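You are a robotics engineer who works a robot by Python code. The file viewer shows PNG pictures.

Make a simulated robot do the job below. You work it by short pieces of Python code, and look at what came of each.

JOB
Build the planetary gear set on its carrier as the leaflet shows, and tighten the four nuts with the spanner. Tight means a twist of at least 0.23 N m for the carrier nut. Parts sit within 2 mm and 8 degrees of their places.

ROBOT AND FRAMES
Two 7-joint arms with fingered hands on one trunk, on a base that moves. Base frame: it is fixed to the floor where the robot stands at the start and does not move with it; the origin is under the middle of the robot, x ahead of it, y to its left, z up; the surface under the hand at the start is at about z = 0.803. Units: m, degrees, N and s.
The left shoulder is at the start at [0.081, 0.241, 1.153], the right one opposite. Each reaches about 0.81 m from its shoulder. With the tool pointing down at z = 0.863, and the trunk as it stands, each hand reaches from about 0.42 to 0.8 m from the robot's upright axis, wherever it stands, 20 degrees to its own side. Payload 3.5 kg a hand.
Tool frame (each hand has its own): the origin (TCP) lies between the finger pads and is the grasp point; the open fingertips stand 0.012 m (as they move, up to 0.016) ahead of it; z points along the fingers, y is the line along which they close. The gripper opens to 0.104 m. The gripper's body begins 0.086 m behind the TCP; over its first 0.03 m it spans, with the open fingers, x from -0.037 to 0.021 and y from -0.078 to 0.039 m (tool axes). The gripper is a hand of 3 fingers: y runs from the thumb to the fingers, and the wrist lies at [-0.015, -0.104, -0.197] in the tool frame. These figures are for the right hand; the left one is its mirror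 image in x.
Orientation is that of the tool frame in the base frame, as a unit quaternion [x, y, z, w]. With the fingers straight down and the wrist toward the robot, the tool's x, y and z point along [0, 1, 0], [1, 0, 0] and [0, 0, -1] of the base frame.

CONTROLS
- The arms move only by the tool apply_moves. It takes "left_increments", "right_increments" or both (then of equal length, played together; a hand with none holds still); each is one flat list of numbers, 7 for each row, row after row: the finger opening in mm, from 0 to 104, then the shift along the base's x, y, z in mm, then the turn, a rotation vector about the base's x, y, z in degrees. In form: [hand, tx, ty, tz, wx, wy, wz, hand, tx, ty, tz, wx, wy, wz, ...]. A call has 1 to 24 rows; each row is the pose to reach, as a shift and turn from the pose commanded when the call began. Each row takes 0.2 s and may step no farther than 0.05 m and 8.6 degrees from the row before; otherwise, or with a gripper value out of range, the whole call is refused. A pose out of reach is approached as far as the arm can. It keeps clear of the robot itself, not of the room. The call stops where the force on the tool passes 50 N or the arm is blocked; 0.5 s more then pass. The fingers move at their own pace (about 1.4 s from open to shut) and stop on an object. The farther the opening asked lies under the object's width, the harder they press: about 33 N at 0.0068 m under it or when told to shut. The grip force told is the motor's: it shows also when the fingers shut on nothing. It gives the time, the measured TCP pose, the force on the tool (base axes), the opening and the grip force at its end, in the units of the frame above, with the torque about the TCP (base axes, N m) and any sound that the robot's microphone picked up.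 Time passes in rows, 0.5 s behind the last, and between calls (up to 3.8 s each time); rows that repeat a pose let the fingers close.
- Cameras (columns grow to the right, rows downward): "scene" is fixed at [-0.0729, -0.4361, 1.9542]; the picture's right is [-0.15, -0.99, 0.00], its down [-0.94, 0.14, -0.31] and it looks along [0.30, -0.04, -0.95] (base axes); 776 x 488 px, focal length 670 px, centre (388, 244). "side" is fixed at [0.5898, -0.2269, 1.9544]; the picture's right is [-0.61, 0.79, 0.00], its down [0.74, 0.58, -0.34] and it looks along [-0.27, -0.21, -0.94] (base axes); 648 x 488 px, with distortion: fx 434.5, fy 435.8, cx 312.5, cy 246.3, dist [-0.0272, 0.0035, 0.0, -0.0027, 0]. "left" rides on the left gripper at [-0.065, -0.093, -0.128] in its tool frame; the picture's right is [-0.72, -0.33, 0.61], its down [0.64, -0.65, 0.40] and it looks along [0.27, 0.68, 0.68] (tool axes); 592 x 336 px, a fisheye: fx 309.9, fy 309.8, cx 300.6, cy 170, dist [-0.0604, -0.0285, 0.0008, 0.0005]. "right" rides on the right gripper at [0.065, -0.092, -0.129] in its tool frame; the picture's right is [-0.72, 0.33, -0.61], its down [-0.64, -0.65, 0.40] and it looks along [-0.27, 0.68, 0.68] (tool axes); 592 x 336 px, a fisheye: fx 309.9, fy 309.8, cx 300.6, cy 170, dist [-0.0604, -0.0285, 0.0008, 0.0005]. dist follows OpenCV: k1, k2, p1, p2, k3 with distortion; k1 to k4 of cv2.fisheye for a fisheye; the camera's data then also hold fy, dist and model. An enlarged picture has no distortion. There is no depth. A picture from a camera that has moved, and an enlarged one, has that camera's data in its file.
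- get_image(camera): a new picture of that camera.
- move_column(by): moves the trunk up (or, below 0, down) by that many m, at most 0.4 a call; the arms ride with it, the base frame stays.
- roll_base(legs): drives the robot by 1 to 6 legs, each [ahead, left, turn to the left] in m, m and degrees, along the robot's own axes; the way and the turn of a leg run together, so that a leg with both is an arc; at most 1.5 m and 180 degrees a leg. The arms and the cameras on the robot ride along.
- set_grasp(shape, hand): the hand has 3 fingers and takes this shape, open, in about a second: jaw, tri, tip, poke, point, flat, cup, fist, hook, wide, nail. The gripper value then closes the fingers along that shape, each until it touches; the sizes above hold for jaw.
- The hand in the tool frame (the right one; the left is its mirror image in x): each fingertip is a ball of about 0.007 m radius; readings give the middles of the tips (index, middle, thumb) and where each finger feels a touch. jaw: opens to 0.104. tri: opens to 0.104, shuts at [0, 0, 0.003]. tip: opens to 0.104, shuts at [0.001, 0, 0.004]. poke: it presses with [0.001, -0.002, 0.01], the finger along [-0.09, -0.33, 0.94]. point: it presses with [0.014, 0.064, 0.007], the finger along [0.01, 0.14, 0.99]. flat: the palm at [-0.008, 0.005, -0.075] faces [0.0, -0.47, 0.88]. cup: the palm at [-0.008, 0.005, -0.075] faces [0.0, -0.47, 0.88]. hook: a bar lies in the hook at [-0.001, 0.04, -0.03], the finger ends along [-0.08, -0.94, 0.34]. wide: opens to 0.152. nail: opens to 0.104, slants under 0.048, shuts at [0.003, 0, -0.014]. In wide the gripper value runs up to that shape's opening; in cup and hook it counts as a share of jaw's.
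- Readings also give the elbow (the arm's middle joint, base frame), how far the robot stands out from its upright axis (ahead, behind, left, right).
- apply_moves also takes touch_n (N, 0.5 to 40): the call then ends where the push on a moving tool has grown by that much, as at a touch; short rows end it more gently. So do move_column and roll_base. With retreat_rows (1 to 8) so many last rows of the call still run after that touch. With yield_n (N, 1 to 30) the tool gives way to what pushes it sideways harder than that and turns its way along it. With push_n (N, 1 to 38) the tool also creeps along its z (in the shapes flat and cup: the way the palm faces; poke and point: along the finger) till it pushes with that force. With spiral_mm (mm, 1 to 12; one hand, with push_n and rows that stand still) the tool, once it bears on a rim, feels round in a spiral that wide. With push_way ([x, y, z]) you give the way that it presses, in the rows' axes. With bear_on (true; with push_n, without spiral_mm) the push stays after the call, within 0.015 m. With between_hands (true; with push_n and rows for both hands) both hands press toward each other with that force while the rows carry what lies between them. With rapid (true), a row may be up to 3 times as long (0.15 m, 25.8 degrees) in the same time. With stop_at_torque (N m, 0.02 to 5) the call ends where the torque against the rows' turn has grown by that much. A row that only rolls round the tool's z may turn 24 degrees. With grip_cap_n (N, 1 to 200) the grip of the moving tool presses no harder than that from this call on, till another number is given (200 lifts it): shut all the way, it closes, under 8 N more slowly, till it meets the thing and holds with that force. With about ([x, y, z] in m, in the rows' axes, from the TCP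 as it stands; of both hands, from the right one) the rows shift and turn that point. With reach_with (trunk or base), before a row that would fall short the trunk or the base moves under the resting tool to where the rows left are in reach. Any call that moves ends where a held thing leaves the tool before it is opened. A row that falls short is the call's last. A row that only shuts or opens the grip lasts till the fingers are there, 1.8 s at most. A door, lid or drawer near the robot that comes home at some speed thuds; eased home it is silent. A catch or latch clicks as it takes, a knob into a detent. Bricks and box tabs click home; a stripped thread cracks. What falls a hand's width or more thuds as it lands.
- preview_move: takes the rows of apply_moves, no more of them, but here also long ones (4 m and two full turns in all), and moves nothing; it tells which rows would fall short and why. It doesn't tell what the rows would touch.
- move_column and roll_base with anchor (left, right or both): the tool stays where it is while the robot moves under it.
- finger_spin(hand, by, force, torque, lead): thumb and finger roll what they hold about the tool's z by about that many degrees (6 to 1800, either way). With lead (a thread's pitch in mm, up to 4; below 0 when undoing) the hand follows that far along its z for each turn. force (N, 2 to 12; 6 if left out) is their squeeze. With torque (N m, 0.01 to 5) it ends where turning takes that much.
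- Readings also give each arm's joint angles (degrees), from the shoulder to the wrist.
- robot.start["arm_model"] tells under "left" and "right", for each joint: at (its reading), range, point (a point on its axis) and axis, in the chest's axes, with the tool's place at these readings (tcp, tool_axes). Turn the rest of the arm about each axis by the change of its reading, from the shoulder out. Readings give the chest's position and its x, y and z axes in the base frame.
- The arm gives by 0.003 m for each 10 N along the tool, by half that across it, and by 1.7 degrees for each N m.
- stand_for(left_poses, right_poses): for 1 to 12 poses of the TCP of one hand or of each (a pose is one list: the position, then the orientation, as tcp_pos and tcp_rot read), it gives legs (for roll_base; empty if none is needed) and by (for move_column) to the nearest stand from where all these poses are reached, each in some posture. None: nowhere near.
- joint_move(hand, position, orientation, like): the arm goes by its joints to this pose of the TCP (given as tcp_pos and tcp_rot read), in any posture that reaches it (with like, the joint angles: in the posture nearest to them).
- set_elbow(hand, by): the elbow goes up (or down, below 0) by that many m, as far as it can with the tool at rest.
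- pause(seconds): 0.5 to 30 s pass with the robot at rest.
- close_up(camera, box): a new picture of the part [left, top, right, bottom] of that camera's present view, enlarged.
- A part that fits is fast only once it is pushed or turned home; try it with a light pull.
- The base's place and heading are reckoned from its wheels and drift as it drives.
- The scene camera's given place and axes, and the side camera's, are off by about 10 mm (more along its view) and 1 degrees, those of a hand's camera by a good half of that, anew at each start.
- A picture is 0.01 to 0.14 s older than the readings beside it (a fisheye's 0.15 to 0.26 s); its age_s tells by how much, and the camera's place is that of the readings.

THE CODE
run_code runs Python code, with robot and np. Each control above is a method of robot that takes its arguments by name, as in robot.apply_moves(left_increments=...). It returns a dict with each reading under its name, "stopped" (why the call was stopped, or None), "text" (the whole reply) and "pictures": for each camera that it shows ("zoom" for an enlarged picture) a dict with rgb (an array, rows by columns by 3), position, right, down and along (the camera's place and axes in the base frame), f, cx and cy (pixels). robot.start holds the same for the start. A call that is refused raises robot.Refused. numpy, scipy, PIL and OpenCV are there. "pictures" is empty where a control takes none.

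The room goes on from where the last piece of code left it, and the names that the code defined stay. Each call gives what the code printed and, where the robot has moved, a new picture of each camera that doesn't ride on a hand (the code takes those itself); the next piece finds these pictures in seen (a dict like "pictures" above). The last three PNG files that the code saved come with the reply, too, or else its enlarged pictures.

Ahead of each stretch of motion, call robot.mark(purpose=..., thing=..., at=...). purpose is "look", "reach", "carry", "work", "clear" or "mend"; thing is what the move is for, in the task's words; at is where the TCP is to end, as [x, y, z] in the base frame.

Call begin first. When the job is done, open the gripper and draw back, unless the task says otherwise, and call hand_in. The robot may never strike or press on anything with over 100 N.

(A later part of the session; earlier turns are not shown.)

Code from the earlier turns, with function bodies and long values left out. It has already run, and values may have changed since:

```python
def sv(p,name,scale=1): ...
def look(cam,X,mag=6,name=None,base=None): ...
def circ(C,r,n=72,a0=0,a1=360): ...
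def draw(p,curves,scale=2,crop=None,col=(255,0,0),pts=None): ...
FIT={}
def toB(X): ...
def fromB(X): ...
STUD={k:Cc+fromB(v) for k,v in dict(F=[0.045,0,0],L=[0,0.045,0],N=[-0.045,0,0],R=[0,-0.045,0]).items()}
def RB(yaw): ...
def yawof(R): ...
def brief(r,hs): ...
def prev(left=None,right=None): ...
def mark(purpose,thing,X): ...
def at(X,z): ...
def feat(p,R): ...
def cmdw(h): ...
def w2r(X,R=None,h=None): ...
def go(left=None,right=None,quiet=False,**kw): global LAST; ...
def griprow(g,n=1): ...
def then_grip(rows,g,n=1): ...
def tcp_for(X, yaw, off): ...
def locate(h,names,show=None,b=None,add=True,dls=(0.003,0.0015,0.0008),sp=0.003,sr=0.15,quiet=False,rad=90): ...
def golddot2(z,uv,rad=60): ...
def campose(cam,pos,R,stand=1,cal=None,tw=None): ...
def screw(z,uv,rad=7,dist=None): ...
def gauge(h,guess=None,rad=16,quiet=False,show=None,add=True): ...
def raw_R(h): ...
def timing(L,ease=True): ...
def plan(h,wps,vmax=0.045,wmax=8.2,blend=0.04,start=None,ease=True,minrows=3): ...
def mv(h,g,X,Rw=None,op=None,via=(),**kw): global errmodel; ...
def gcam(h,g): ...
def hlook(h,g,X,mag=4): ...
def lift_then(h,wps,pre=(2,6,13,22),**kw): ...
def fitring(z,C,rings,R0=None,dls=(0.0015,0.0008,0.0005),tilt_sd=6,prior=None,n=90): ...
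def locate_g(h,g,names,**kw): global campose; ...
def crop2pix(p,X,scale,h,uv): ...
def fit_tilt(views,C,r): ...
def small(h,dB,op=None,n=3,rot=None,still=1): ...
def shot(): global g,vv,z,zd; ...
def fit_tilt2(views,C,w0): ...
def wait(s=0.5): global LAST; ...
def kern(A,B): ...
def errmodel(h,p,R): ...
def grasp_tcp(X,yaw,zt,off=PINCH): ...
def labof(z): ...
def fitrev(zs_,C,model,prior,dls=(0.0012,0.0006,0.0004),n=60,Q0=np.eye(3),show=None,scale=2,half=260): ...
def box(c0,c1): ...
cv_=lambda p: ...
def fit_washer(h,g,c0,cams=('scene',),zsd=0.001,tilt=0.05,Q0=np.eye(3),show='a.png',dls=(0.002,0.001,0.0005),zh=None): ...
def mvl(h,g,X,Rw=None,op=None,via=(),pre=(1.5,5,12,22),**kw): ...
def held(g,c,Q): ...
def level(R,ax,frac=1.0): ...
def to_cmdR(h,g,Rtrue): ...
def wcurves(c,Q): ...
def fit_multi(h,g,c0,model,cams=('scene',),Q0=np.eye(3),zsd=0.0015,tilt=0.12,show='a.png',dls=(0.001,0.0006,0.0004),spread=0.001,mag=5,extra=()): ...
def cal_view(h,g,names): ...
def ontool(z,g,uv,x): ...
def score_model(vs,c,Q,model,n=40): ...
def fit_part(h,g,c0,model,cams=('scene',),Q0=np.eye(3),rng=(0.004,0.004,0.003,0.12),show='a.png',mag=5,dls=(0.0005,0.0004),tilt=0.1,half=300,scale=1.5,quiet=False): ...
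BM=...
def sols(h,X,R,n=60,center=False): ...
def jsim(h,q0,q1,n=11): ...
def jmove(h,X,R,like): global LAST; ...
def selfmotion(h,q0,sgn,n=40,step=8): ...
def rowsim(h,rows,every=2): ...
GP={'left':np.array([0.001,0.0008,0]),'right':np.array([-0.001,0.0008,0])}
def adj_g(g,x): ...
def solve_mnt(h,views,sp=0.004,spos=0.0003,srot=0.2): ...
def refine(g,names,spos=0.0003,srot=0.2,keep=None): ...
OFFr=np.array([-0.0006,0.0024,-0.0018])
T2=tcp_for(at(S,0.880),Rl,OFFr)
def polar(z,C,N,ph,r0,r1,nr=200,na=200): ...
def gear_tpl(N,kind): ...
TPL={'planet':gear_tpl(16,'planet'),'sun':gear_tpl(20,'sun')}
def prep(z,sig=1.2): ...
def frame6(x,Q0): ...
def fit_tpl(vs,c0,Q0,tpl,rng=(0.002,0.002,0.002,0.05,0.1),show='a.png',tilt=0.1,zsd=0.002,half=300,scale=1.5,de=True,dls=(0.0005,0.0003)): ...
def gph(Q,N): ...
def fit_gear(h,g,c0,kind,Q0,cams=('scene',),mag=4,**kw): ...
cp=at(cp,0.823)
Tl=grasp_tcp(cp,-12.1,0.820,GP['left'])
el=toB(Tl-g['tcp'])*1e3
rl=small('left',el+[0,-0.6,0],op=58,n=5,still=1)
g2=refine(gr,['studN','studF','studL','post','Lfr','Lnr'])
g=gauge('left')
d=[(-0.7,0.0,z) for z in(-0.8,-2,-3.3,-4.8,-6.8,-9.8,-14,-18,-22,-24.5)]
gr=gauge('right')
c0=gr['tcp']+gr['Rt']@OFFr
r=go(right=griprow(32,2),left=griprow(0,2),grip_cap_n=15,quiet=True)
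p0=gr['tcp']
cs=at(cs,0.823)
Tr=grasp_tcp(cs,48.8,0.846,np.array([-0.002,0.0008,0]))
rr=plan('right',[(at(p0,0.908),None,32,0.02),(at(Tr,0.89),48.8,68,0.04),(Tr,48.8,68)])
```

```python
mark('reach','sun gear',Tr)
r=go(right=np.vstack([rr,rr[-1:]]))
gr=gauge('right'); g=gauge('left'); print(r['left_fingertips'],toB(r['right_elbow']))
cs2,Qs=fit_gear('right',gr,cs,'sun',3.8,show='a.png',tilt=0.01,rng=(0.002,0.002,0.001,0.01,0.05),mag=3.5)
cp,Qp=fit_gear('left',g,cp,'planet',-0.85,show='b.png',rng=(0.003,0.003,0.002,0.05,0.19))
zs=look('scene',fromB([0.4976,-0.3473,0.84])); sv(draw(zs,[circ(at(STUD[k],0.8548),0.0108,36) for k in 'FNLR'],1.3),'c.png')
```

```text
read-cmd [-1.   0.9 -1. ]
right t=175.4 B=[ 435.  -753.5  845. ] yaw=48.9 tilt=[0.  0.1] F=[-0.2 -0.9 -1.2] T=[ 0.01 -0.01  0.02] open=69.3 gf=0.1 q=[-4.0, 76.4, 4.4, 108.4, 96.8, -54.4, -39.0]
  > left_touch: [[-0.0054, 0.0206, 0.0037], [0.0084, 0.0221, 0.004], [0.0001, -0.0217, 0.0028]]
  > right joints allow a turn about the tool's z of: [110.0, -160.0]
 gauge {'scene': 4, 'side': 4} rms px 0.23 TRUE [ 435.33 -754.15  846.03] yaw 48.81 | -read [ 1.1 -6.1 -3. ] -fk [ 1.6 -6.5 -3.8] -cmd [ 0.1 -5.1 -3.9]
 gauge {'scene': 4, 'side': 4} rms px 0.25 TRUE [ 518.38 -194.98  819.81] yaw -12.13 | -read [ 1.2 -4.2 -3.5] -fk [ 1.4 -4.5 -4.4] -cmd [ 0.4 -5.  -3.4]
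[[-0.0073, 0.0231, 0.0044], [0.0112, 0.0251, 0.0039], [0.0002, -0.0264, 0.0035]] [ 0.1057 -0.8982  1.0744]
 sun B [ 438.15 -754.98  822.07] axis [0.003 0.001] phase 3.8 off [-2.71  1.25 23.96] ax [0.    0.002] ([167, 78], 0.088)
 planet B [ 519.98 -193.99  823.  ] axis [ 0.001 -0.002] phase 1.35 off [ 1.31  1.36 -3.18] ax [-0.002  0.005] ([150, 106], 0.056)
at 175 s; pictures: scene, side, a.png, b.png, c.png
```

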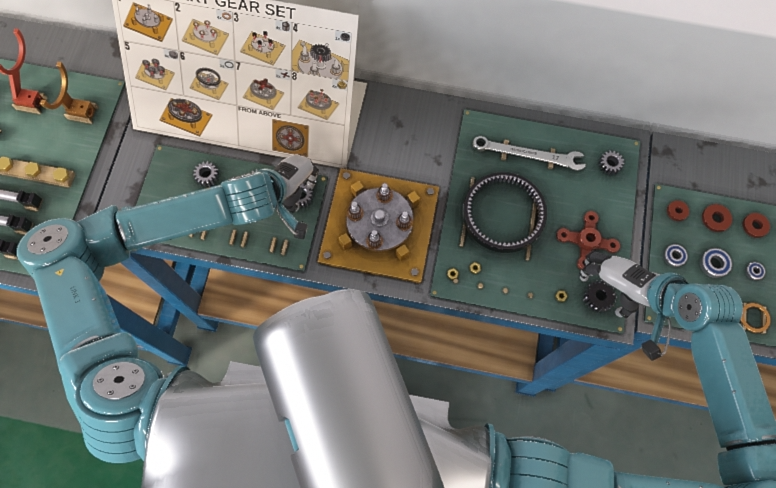

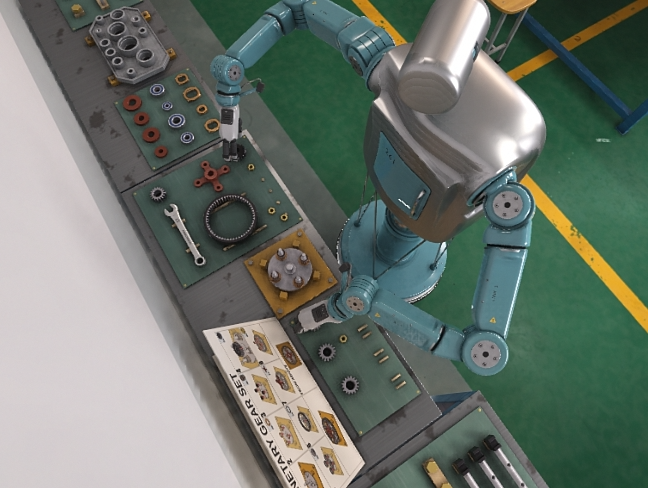

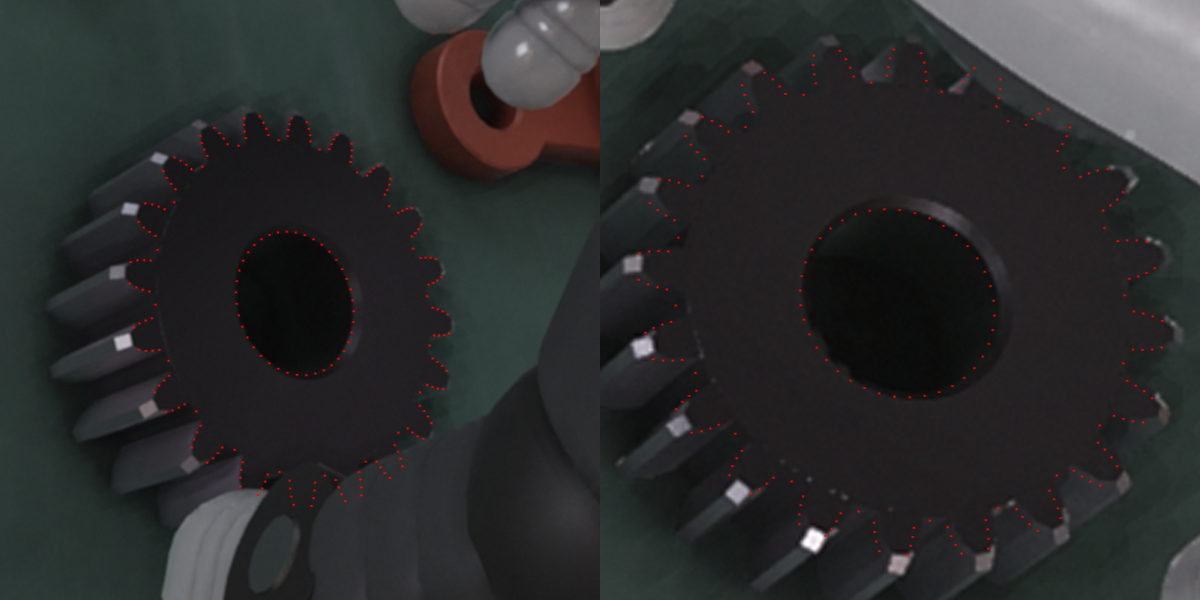

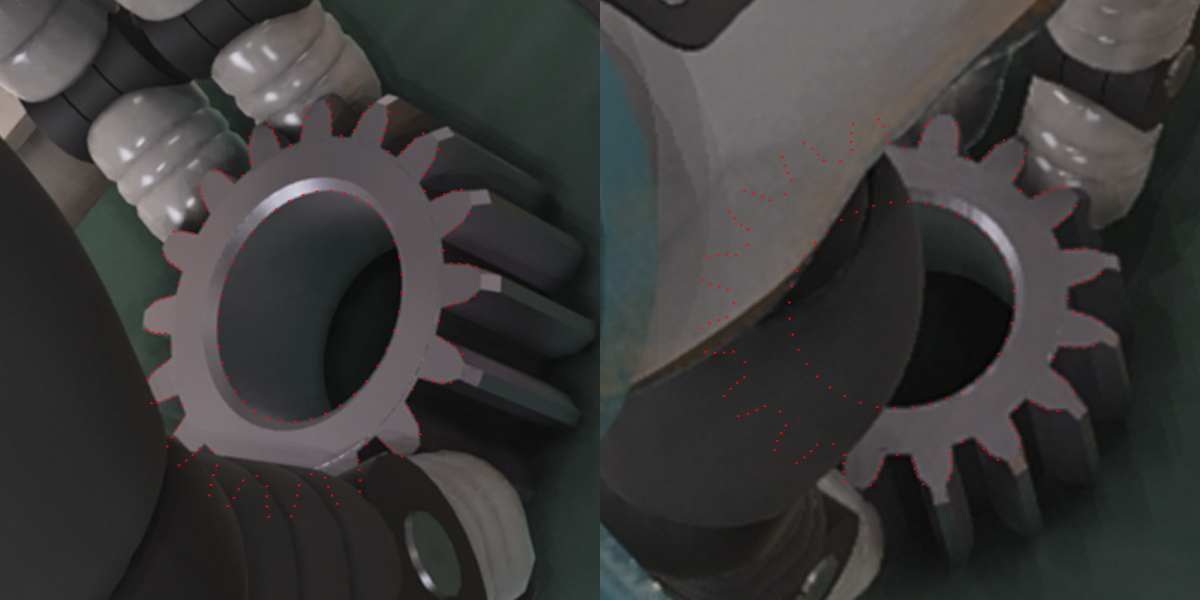

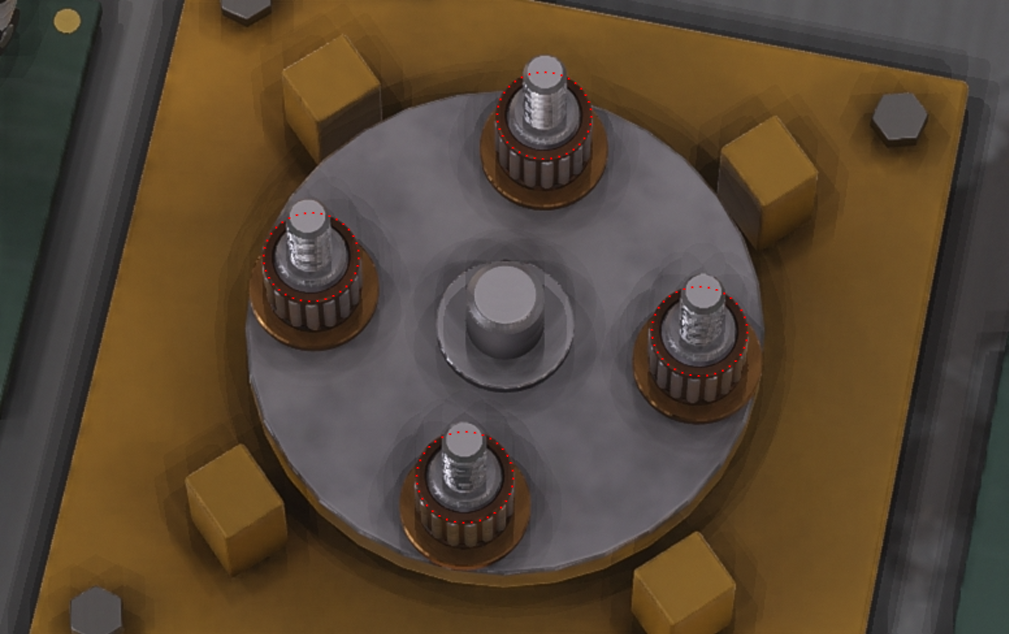

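```python
cs=at(cs2,0.823); Tr=grasp_tcp(cs,48.8,0.820,np.array([-0.0015,0.0008,0])); er=toB(Tr-gr['tcp'])*1e3; print(er)
mark('reach','sun gear',Tr)
r=go(right=small('right',er+[-0.3,0.3,-0.7],op=68,n=5,still=1))
gr=gauge('right'); o=gr['Rt'].T@(cs-gr['tcp'])*1e3; print(o,r['right_fingertips'])
dr=gr['Rt']@(o-np.array([-1.5,0.8,-3.0]))
if np.linalg.norm(dr)<3 and 'right_touch' not in r['text']:
    r=go(right=np.array([[62,*dr,0,0,0]]+[[0,*dr,0,0,0]]*2),grip_cap_n=22)
    gr=gauge('right'); print(r['right_fingertips'])
    cs2,Qs=fit_gear('right',gr,cs,'sun',3.8,show='a.png',rng=(0.003,0.003,0.002,0.05,0.15),mag=3.5)
```

```text
[  1.1604  -0.4458 -26.028 ]
  read-cmd [0.6 0.2 0.3]
right t=176.8 B=[ 437.6 -754.7  819.7] yaw=48.9 tilt=[0.  0.1] F=[ 0.2  0.3 -0.7] T=[-0.03  0.01 -0.03] open=69.3 gf=0.0 q=[-0.2, 73.5, -1.1, 105.8, 94.6, -53.6, -41.2]
  > left_touch: [[-0.0048, 0.0206, 0.0039], [0.0084, 0.0219, 0.0042], [0.0005, -0.022, 0.0027]]
  > right joints allow a turn about the tool's z of: [120.0, -160.0]
 gauge {'scene': 4, 'side': 4} rms px 0.15 TRUE [ 437.24 -755.21  821.29] yaw 48.83 | -read [ 0.5 -6.2 -2.2] -fk [ 1.  -5.5 -4.2] -cmd [ 1.1 -6.1 -1.9]
[-0.5287  0.7698 -1.7077] [[0.006, 0.0404, 0.0047], [-0.0113, 0.0416, 0.0046], [-0.0001, -0.0424, 0.0034]]
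  read-cmd [ 0.  -1.5  1.8]
right t=178.9 B=[ 436.2 -755.7  820.1] yaw=48.9 tilt=[0. 0.] F=[ 0.3 -1.5 -0.6] T=[-0.04 -0.   -0.04] open=42.2 gf=22.5 q=[-0.3, 73.4, -1.3, 105.9, 94.3, -53.5, -41.0]
  > left_touch: [[-0.0047, 0.021, 0.003], [0.0081, 0.0211, 0.0041], [0.0002, -0.0218, 0.0033]]
  > right_touch: [[0.005, 0.0259, 0.0039], [-0.0103, 0.0264, 0.0038], [-0.0004, -0.0266, 0.0032]]
  > right joints allow a turn about the tool's z of: [120.0, -160.0]
 gauge {'scene': 4, 'side': 4} rms px 0.18 TRUE [ 437.07 -754.72  819.72] yaw 48.81 | -read [ 1.7 -4.7 -4. ] -fk [ 1.9 -5.5 -3.7] -cmd [ 1.7 -6.2 -2.2]
[[0.0068, 0.0288, 0.0045], [-0.0119, 0.028, 0.004], [0.0, -0.0306, 0.0031]]
 sun B [ 438.48 -753.95  823.08] axis [ 0.007 -0.007] phase 1.28 off [-0.55  1.5  -3.36] ax [-0.009 -0.002] ([143, 117], 0.086)
at 179 s; pictures: scene, side, a.png
```

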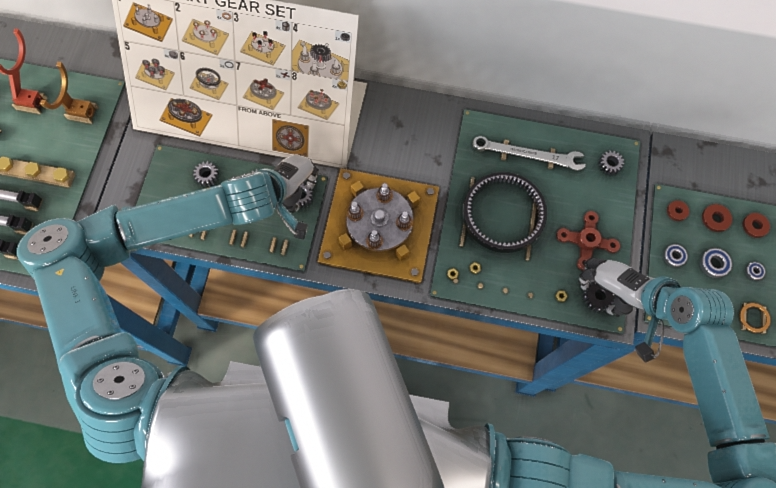

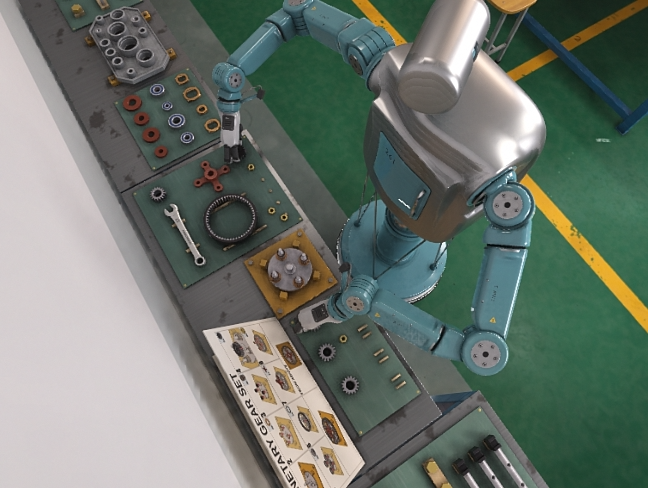

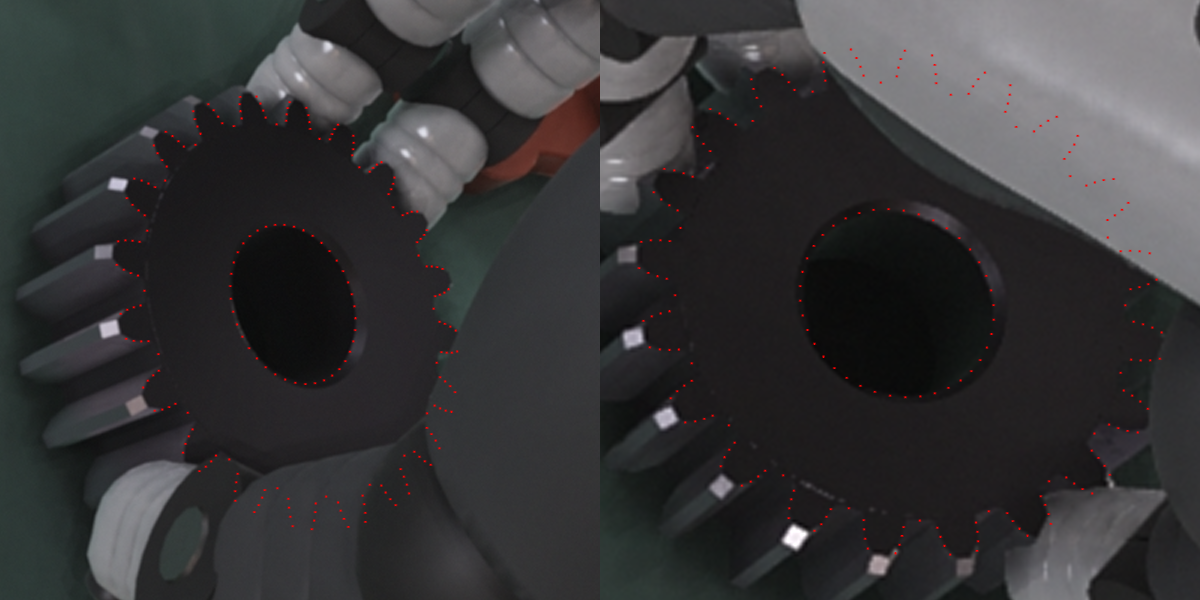

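```python
OFFr,AXr=held(gr,cs2,Qs); OFF,AX=held(g,cp,Qp)
mark('carry','sun gear',gr['tcp']+[0,0,0.008])
up=np.array([[0,0,0,z,0,0,0] for z in (1,3,5.5,8,9)])
r=go(left=up,right=up)
gr=gauge('right'); g=gauge('left')
cs2,Qs=fit_gear('right',gr,cs2+[0,0,0.008],'sun',Qs,show='a.png',rng=(0.002,0.002,0.003,0.08,0.05),mag=3.5)
cp,Qp=fit_gear('left',g,cp+[0,0,0.008],'planet',Qp,show='b.png',rng=(0.002,0.002,0.003,0.08,0.05))
```

```text
read-cmd [-1.1 -0.3 -0.6]
  read-cmd [-0.3 -1.4  1.9]
left t=180.2 B=[ 517.7 -195.   828. ] yaw=-12.1 tilt=[ 0.  -0.2] F=[-0.3  0.3 -1.6] T=[-0.01  0.02  0.  ] open=35.4 gf=15.4 q=[65.2, 46.9, -72.1, 115.2, 35.5, -69.4, 56.1]
right t=180.2 B=[ 436.1 -755.5  829.1] yaw=48.9 tilt=[0.  0.1] F=[-0.7 -0.1 -2.7] T=[-0.03  0.01  0.  ] open=41.6 gf=22.1 q=[-1.6, 74.5, 0.6, 106.7, 95.3, -53.7, -40.6]
  > left_touch: [[-0.0041, 0.0209, 0.004], [0.0095, 0.0209, 0.0044], [0.0004, -0.0222, 0.0033]]
  > right_touch: [[0.0058, 0.0256, 0.0035], [-0.0102, 0.0258, 0.005], [-0.0001, -0.0272, 0.0026]]
  > left joints allow a turn about the tool's z of: [200.0, -130.0]
  > right joints allow a turn about the tool's z of: [170.0, -160.0]
 gauge {'scene': 4, 'side': 4} rms px 0.11 TRUE [ 436.45 -755.14  828.04] yaw 48.84 | -read [ 1.4 -5.2 -4.8] -fk [ 1.6 -5.8 -4.2] -cmd [ 1.1 -6.6 -2.9]
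 gauge {'scene': 3, 'side': 4} rms px 0.16 TRUE [ 518.27 -194.65  828.23] yaw -12.12 | -read [ 1.4 -4.3 -3.4] -fk [ 1.4 -4.8 -4.3] -cmd [ 0.3 -4.7 -4. ]
 sun B [ 437.75 -754.46  831.24] axis [ 0.005 -0.013] phase 1.43 off [-0.52  1.36 -3.2 ] ax [-0.011 -0.007] ([149, 128], 0.092)
 planet B [ 519.67 -192.95  830.81] axis [ 0.008 -0.003] phase 4.19 off [ 1.95  1.01 -2.58] ax [-0.001  0.01 ] ([145, 105], 0.094)
at 180 s; pictures: scene, side, a.png, b.png
```

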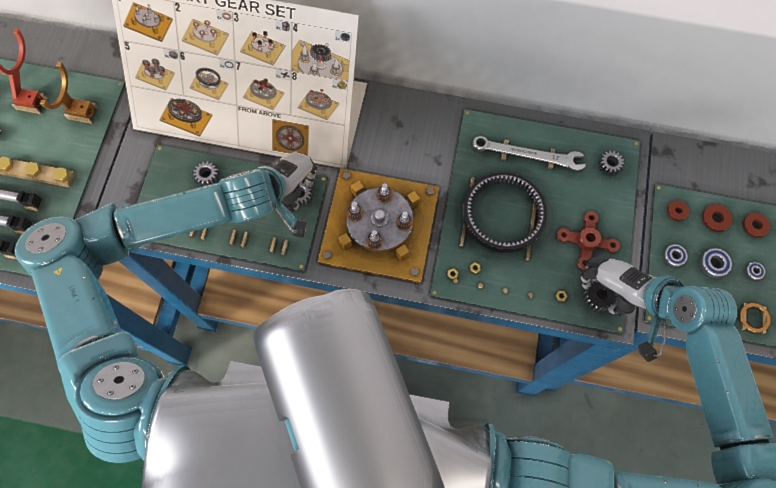

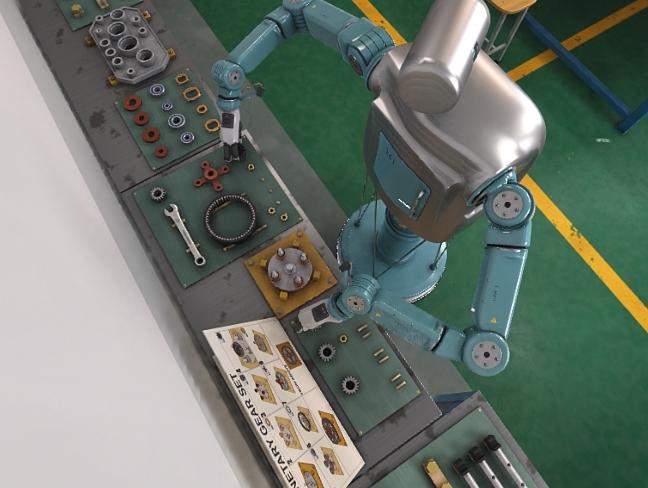

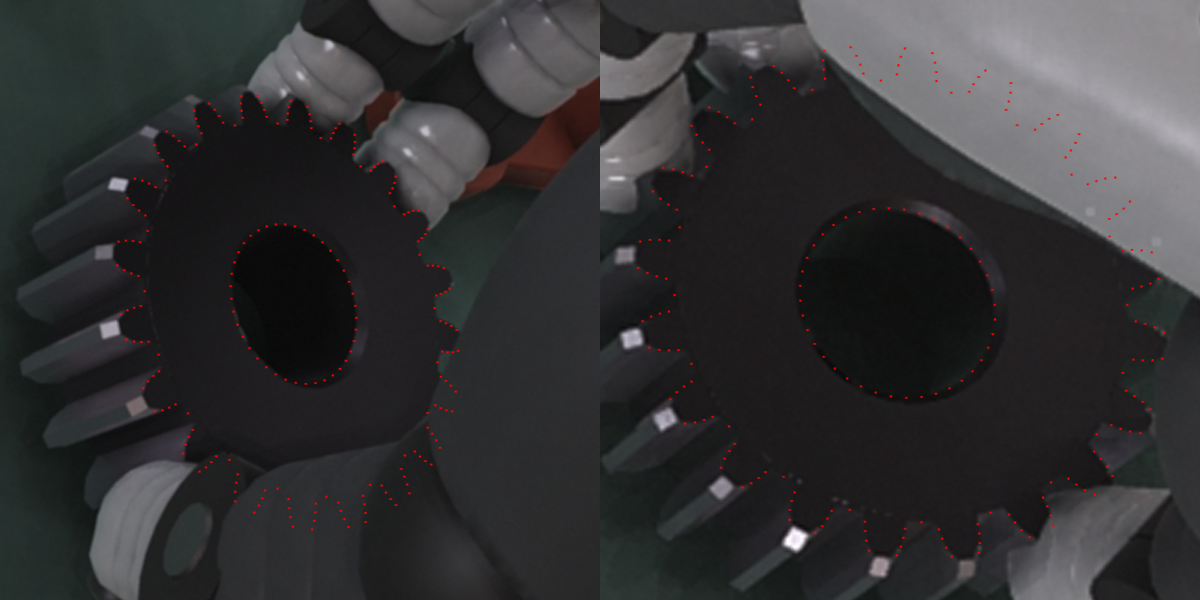

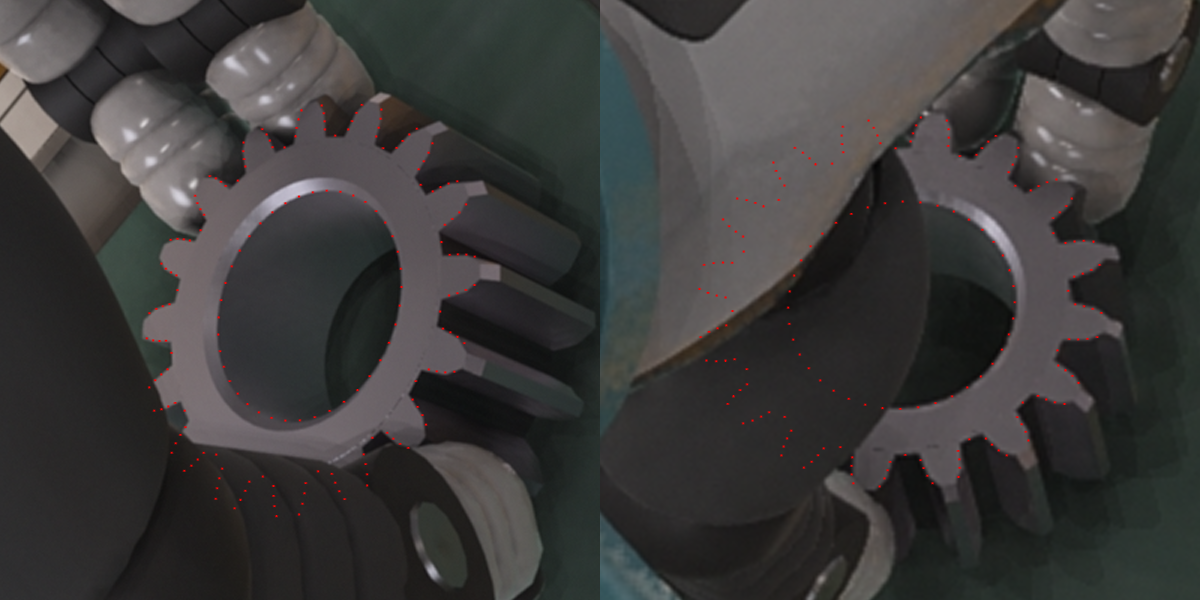

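```python
OFFr,AXr=held(gr,cs2,Qs); QT={'right':gr['Rt'].T@Qs,'left':g['Rt'].T@Qp}; OFF,AX=held(g,cp,Qp)
C=FIT['C']; Rr_=level(RB(48.8),AXr); T1=tcp_for(at(C,0.881),Rr_,OFFr)
rr=lift_then('right',[(at(gr['tcp'],0.905),None,0,0.05),(at(T1,0.922),Rr_,0,0.012),(T1,Rr_,0)],pre=(3,9,18),vmax=0.036)
prev(right=rr); rowsim('right',rr,2)
```

```text
20 rows: every row is in reach
right fingertips at the last pose, as now bent (base frame): [[0.372, -0.469, 0.877], [0.381, -0.486, 0.878], [0.324, -0.504, 0.879]]
   [ -2  75   1 107  95 -54 -40] [ 0.11 -0.89  1.07] 0.0
   [ -3  76   4 108  97 -54 -39] [ 0.11 -0.9   1.08] 0.0
   [ -7  80  13 111 100 -58 -35] [ 0.11 -0.9   1.1 ] 0.0
   [ 24  77 -14 119  90 -60 -19] [ 0.14 -0.89  1.09] 0.0
   [ 38  63 -24 123  76 -71  -5] [ 0.18 -0.86  1.03] 0.0
   [ 47  50 -33 124  66 -79   5] [ 0.24 -0.82  1.  ] 0.0
   [ 54  38 -41 122  57 -84  12] [ 0.28 -0.77  0.99] 0.0
   [ 59  26 -47 116  50 -87  17] [ 0.32 -0.71  0.98] 0.0
   [ 62  15 -53 107  44 -87  19] [ 0.34 -0.65  0.99] 0.0
   [ 59  16 -55 106  41 -82  18] [ 0.32 -0.66  0.97] 0.0
   [ 59  16 -55 106  41 -82  18] [ 0.32 -0.66  0.97] 0.0
at 180 s; pictures: scene, side
```

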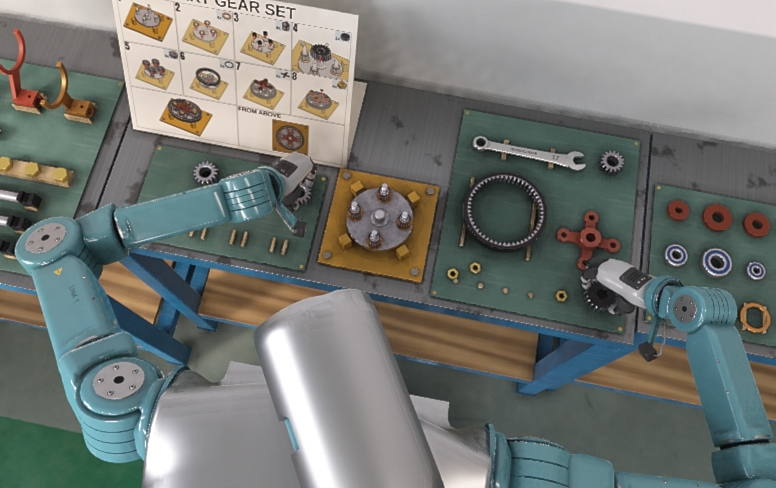

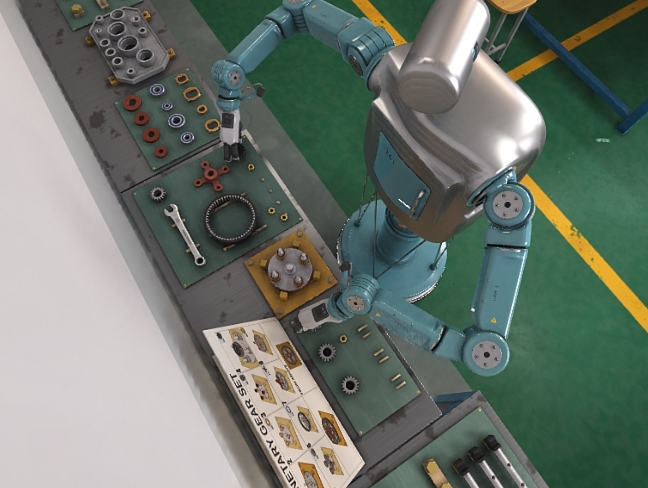

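```python
mark('carry','sun gear',T1)
r=go(right=np.vstack([rr,rr[-1:]]))
gr=gauge('right'); c0=gr['tcp']+gr['Rt']@OFFr; print(toB(c0)*1e3)
cs2,Qs=fit_gear('right',gr,c0,'sun',gr['Rt']@QT['right'],show='a.png',rng=(0.002,0.002,0.002,0.05,0.05),mag=3.5)
g2=refine(gr,['studN','studF','studL','Lnr'])
cs3,Qs3=fit_gear('right',g2,c0,'sun',Qs,show=None,rng=(0.002,0.002,0.002,0.05,0.05),mag=3.5)
```

```text
read-cmd [ 0.4 -0.6  0.7]
right t=184.6 B=[ 496.7 -348.7  878.5] yaw=48.9 tilt=[-0.5 -0.3] F=[ 0.  -0.4 -2.5] T=[-0.02  0.02  0.02] open=41.2 gf=22.1 q=[58.1, 16.0, -54.0, 106.2, 40.7, -82.5, 17.6]
  > left_touch: [[-0.0064, 0.0212, 0.004], [0.0091, 0.0207, 0.0033], [0.0013, -0.0219, 0.0029]]
  > right_touch: [[0.0055, 0.0264, 0.0044], [-0.0096, 0.0262, 0.0045], [-0.0002, -0.0266, 0.0028]]
  > right joints allow a turn about the tool's z of: [60.0, -130.0]
 gauge {'scene': 4, 'side': 4} rms px 0.16 TRUE [ 496.07 -349.05  878.51] yaw 48.78 | -read [ 1.2 -6.9 -3.6] -fk [ 1.9 -6.9 -4. ] -cmd [ 1.6 -7.6 -2.9]
[ 497.3414 -348.3387  881.705 ]
 sun B [ 497.8  -348.45  880.95] axis [ 0.002 -0.   ] phase 1.44 off [-0.94  1.58 -2.44] ax [-0.012 -0.004] ([140, 98], 0.066)
studN 3.99 (72, 0.059, 0.86)
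studF 4.08 (72, 0.149, 0.68)
studL 3.98 (72, 0.016, 1.0)
 refine {'studN': 0.08, 'studF': 0.3, 'studL': 0.1, 'Lnr': 0.06} dtcp [ 0.45  0.19 -0.24] dr [ 0.09 -0.07  0.1 ]
 sun B [ 497.64 -348.44  881.43] axis [0.004 0.002] phase 1.52 off [-0.6   1.05 -3.16] ax [-0.012  0.   ] ([137, 100], 0.068)
at 185 s; pictures: scene, side, a.png
```

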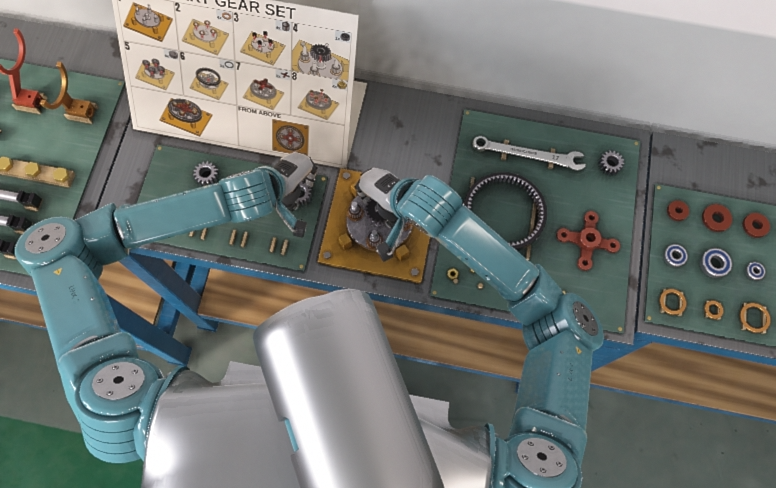

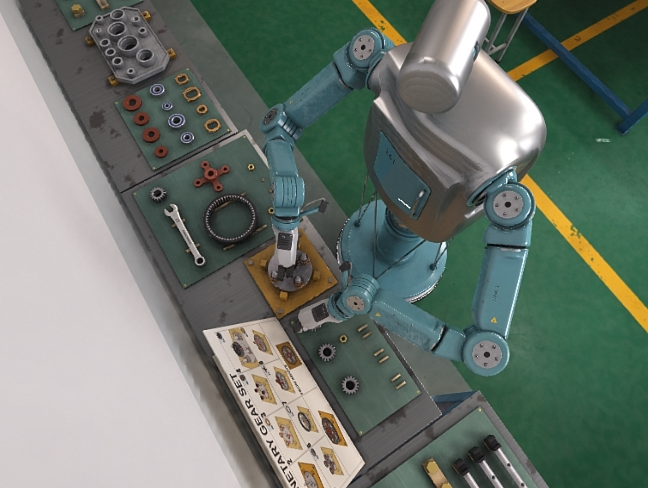

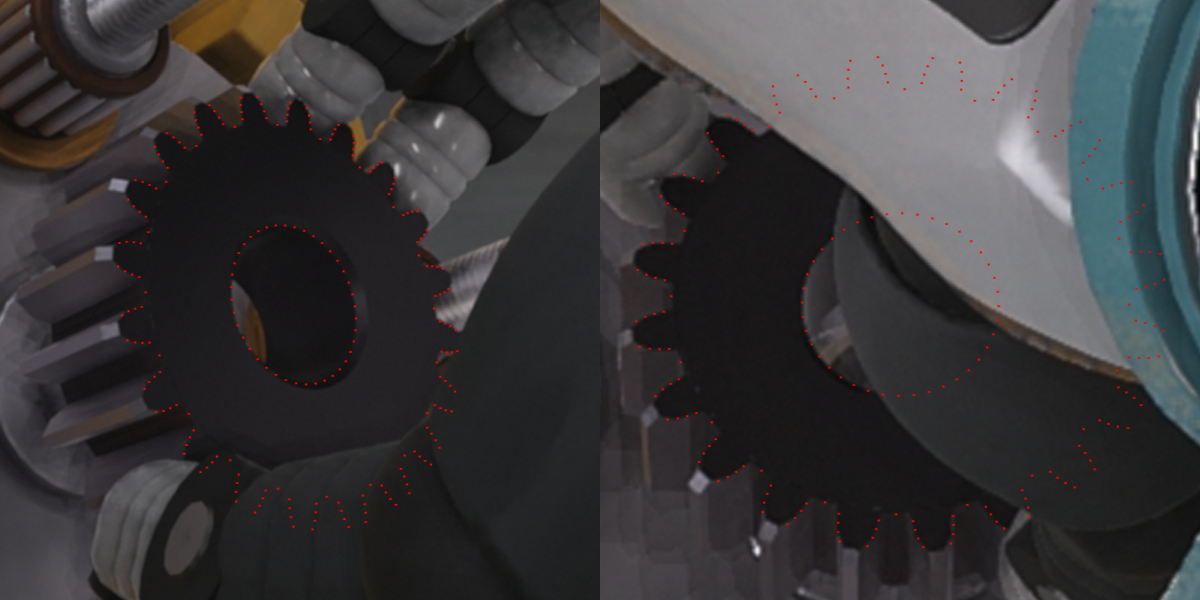

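```python
d=[(0.1,0.7,z) for z in(-1.5,-4,-6,-8,-10.5,-14,-18,-22,-24.5,-25.6)]
mark('carry','sun gear',gr['tcp']+fromB(d[-1])/1000)
r=go(right=np.array([[0,*fromB(x),0,0,0] for x in d]),touch_n=6)
gr=gauge('right'); c0=gr['tcp']+gr['Rt']@OFFr; print(toB(c0)*1e3)
cs2,Qs=fit_gear('right',gr,c0,'sun',Qs,show='a.png',rng=(0.002,0.002,0.003,0.05,0.05),mag=3.5)
```

```text
read-cmd [ 0.5 -0.4  1.6]
right t=187.2 B=[ 496.9 -347.8  853.8] yaw=48.9 tilt=[-0.5 -0.3] F=[ 0.6 -0.7 -1.4] T=[ 0.01 -0.04  0.01] open=40.5 gf=22.1 q=[55.7, 16.2, -55.3, 104.5, 38.6, -79.1, 16.7]
  > left_touch: [[-0.005, 0.021, 0.0037], [0.0088, 0.021, 0.0043], [0.0005, -0.0221, 0.0032]]
  > right_touch: [[0.0045, 0.0268, 0.0034], [-0.0091, 0.0258, 0.0036], [0.0014, -0.0278, 0.0023]]
  > right joints allow a turn about the tool's z of: [70.0, -120.0]
 gauge {'scene': 4, 'side': 4} rms px 0.18 TRUE [ 496.42 -347.71  853.5 ] yaw 48.74 | -read [ 1.4 -6.5 -3.9] -fk [ 1.9 -7.  -4.2] -cmd [ 1.8 -6.9 -2.3]
[ 497.6997 -346.9996  856.7003]
 sun B [ 497.56 -347.03  855.88] axis [ 0.008 -0.004] phase 0.68 off [-0.43  1.25 -2.38] ax [-0.019 -0.003] ([131, 95], 0.072)
at 187 s; pictures: scene, side, a.png
```

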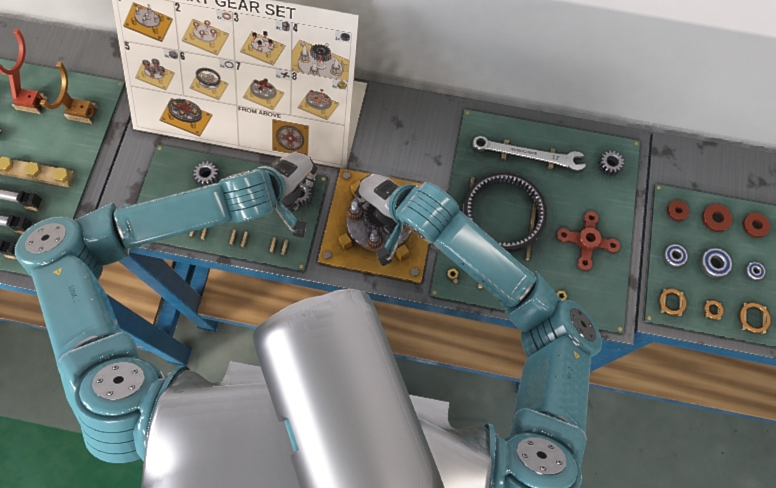

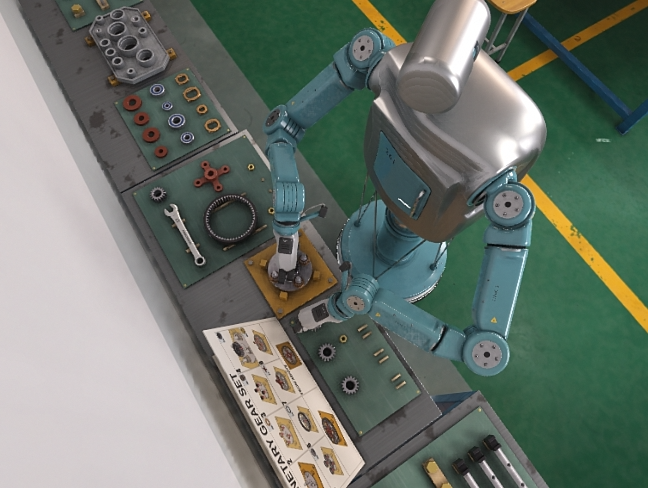

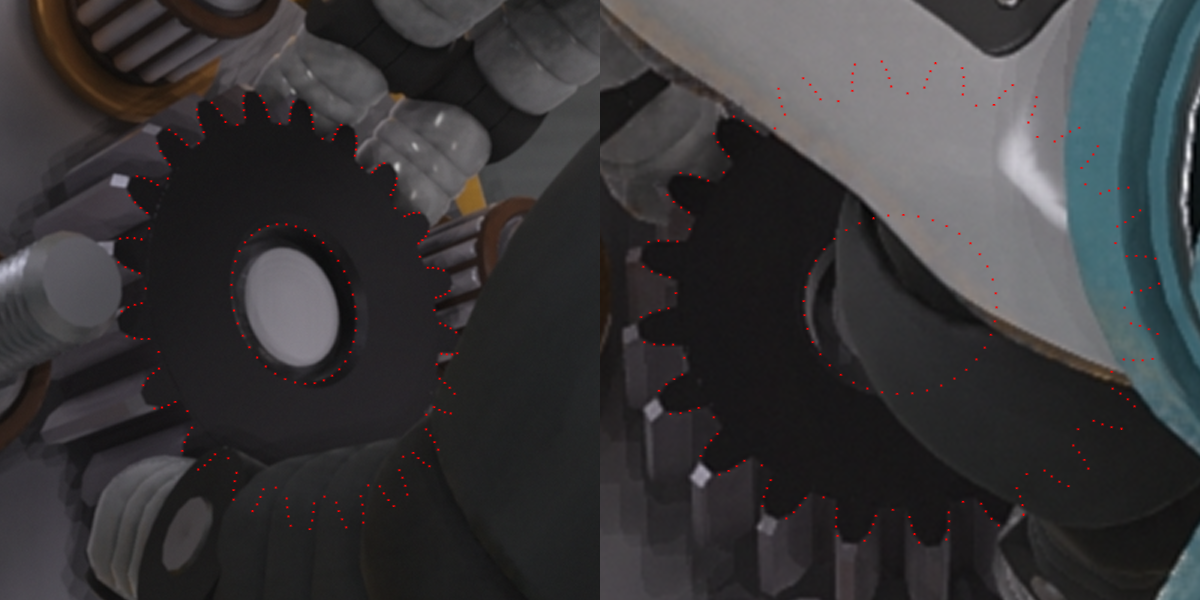

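```python
mark('clear','sun gear',at(gr['tcp'],0.905))
r=go(right=griprow(63,2),quiet=True)
cs2,Qs=fit_gear('right',gr,cs2,'sun',Qs,show=None,rng=(0.001,0.001,0.001,0.02,0.06),mag=3.5); ths=gph(Qs,20)
g=gauge('left'); cp,Qp=fit_gear('left',g,cp,'planet',Qp,show=None,rng=(0.002,0.002,0.002,0.05,0.1))
OFF,AX=held(g,cp,Qp); QT['left']=g['Rt'].T@Qp
def wrap(a,p): return (a+p/2)%p-p/2
def mesh_yaw(g,Qp,ths,pref): 
    y=yawof(g['Rt'])+(11.25-1.25*ths-gph(Qp,16)); return pref+wrap(y-pref,22.5)
yw=mesh_yaw(g,Qp,ths,-3); print('yaw',yw)
p0=gr['tcp']; Tr=grasp_tcp(FIT['pl4'],8.1,0.846,GP['right'])
rr=plan('right',[(at(p0,0.908),None,63,0.02),(at(Tr,0.89),8.1,58,0.04),(Tr,8.1,58)])
Rl=level(RB(yw),AX); S=STUD['L']; T1=tcp_for(at(S,0.883),Rl,OFF)
rl=lift_then('left',[(at(g['tcp'],0.912),None,0,0.03),(at(T1,0.915),Rl,0,0.012),(T1,Rl,0)],pre=(2,6,12,20),vmax=0.025)
print(len(rl),len(rr)); prev(left=rl,right=rr); rowsim('right',rr,4)
for i in range(0,len(rl),2): print(i,np.round(toB(g['tcp']+rl[i,1:4]/1000)*1e3),np.round(toB(gr['tcp']+rr[min(i,len(rr)-1),1:4]/1000)*1e3))
```

```text
sun B [ 497.59 -347.16  855.85] axis [ 0.007 -0.001] phase 0.78 off [-0.54  1.17 -2.35] ax [-0.016 -0.001] ([151, 98], 0.07)
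 gauge {'scene': 3, 'side': 4} rms px 0.15 TRUE [ 518.24 -194.54  828.13] yaw -12.12 | -read [ 1.4 -4.2 -3.3] -fk [ 1.3 -5.2 -4.2] -cmd [ 0.2 -4.6 -4.1]
 planet B [ 519.58 -192.94  830.93] axis [ 0.004 -0.021] phase 2.82 off [ 1.85  0.99 -2.8 ] ax [-0.02   0.011] ([143, 105], 0.083)
yaw -4.657923650863495
15 15
15 rows: every row is in reach
left fingertips at the last pose, as now bent (base frame): [[0.384, -0.464, 0.88], [0.393, -0.45, 0.879], [0.342, -0.438, 0.88]]
right fingertips at the last pose, as now bent (base frame): [[0.447, -0.941, 0.846], [0.443, -0.958, 0.846], [0.369, -0.931, 0.847]]
   [ 57  16 -54 105  40 -82  17] [ 0.32 -0.66  0.97] 0.0
   [ 59  29 -43 104  47 -82  15] [ 0.31 -0.73  0.99] 0.0
   [ 60  38 -35  86  51 -74   6] [ 0.3  -0.77  1.01] 0.0
   [ 68  35 -33  52  52 -62  -8] [ 0.32 -0.76  1.04] 0.0
   [ 67  34 -33  50  52 -60  -9] [ 0.32 -0.75  1.03] 0.0
0 [ 518. -195.  830.] [ 496. -348.  873.]
2 [ 518. -195.  840.] [ 521. -396.  907.]
4 [ 518. -194.  859.] [ 560. -473.  904.]
6 [ 517. -200.  902.] [ 600. -550.  900.]
8 [ 508. -242.  913.] [ 639. -627.  897.]
10 [ 500. -288.  914.] [ 678. -704.  894.]
12 [ 496. -304.  888.] [ 703. -752.  863.]
14 [ 496. -304.  880.] [ 703. -752.  847.]
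at 189 s; pictures: scene, side, 1041_zoom.png, 1043_zoom.png, 1044_zoom.png
```

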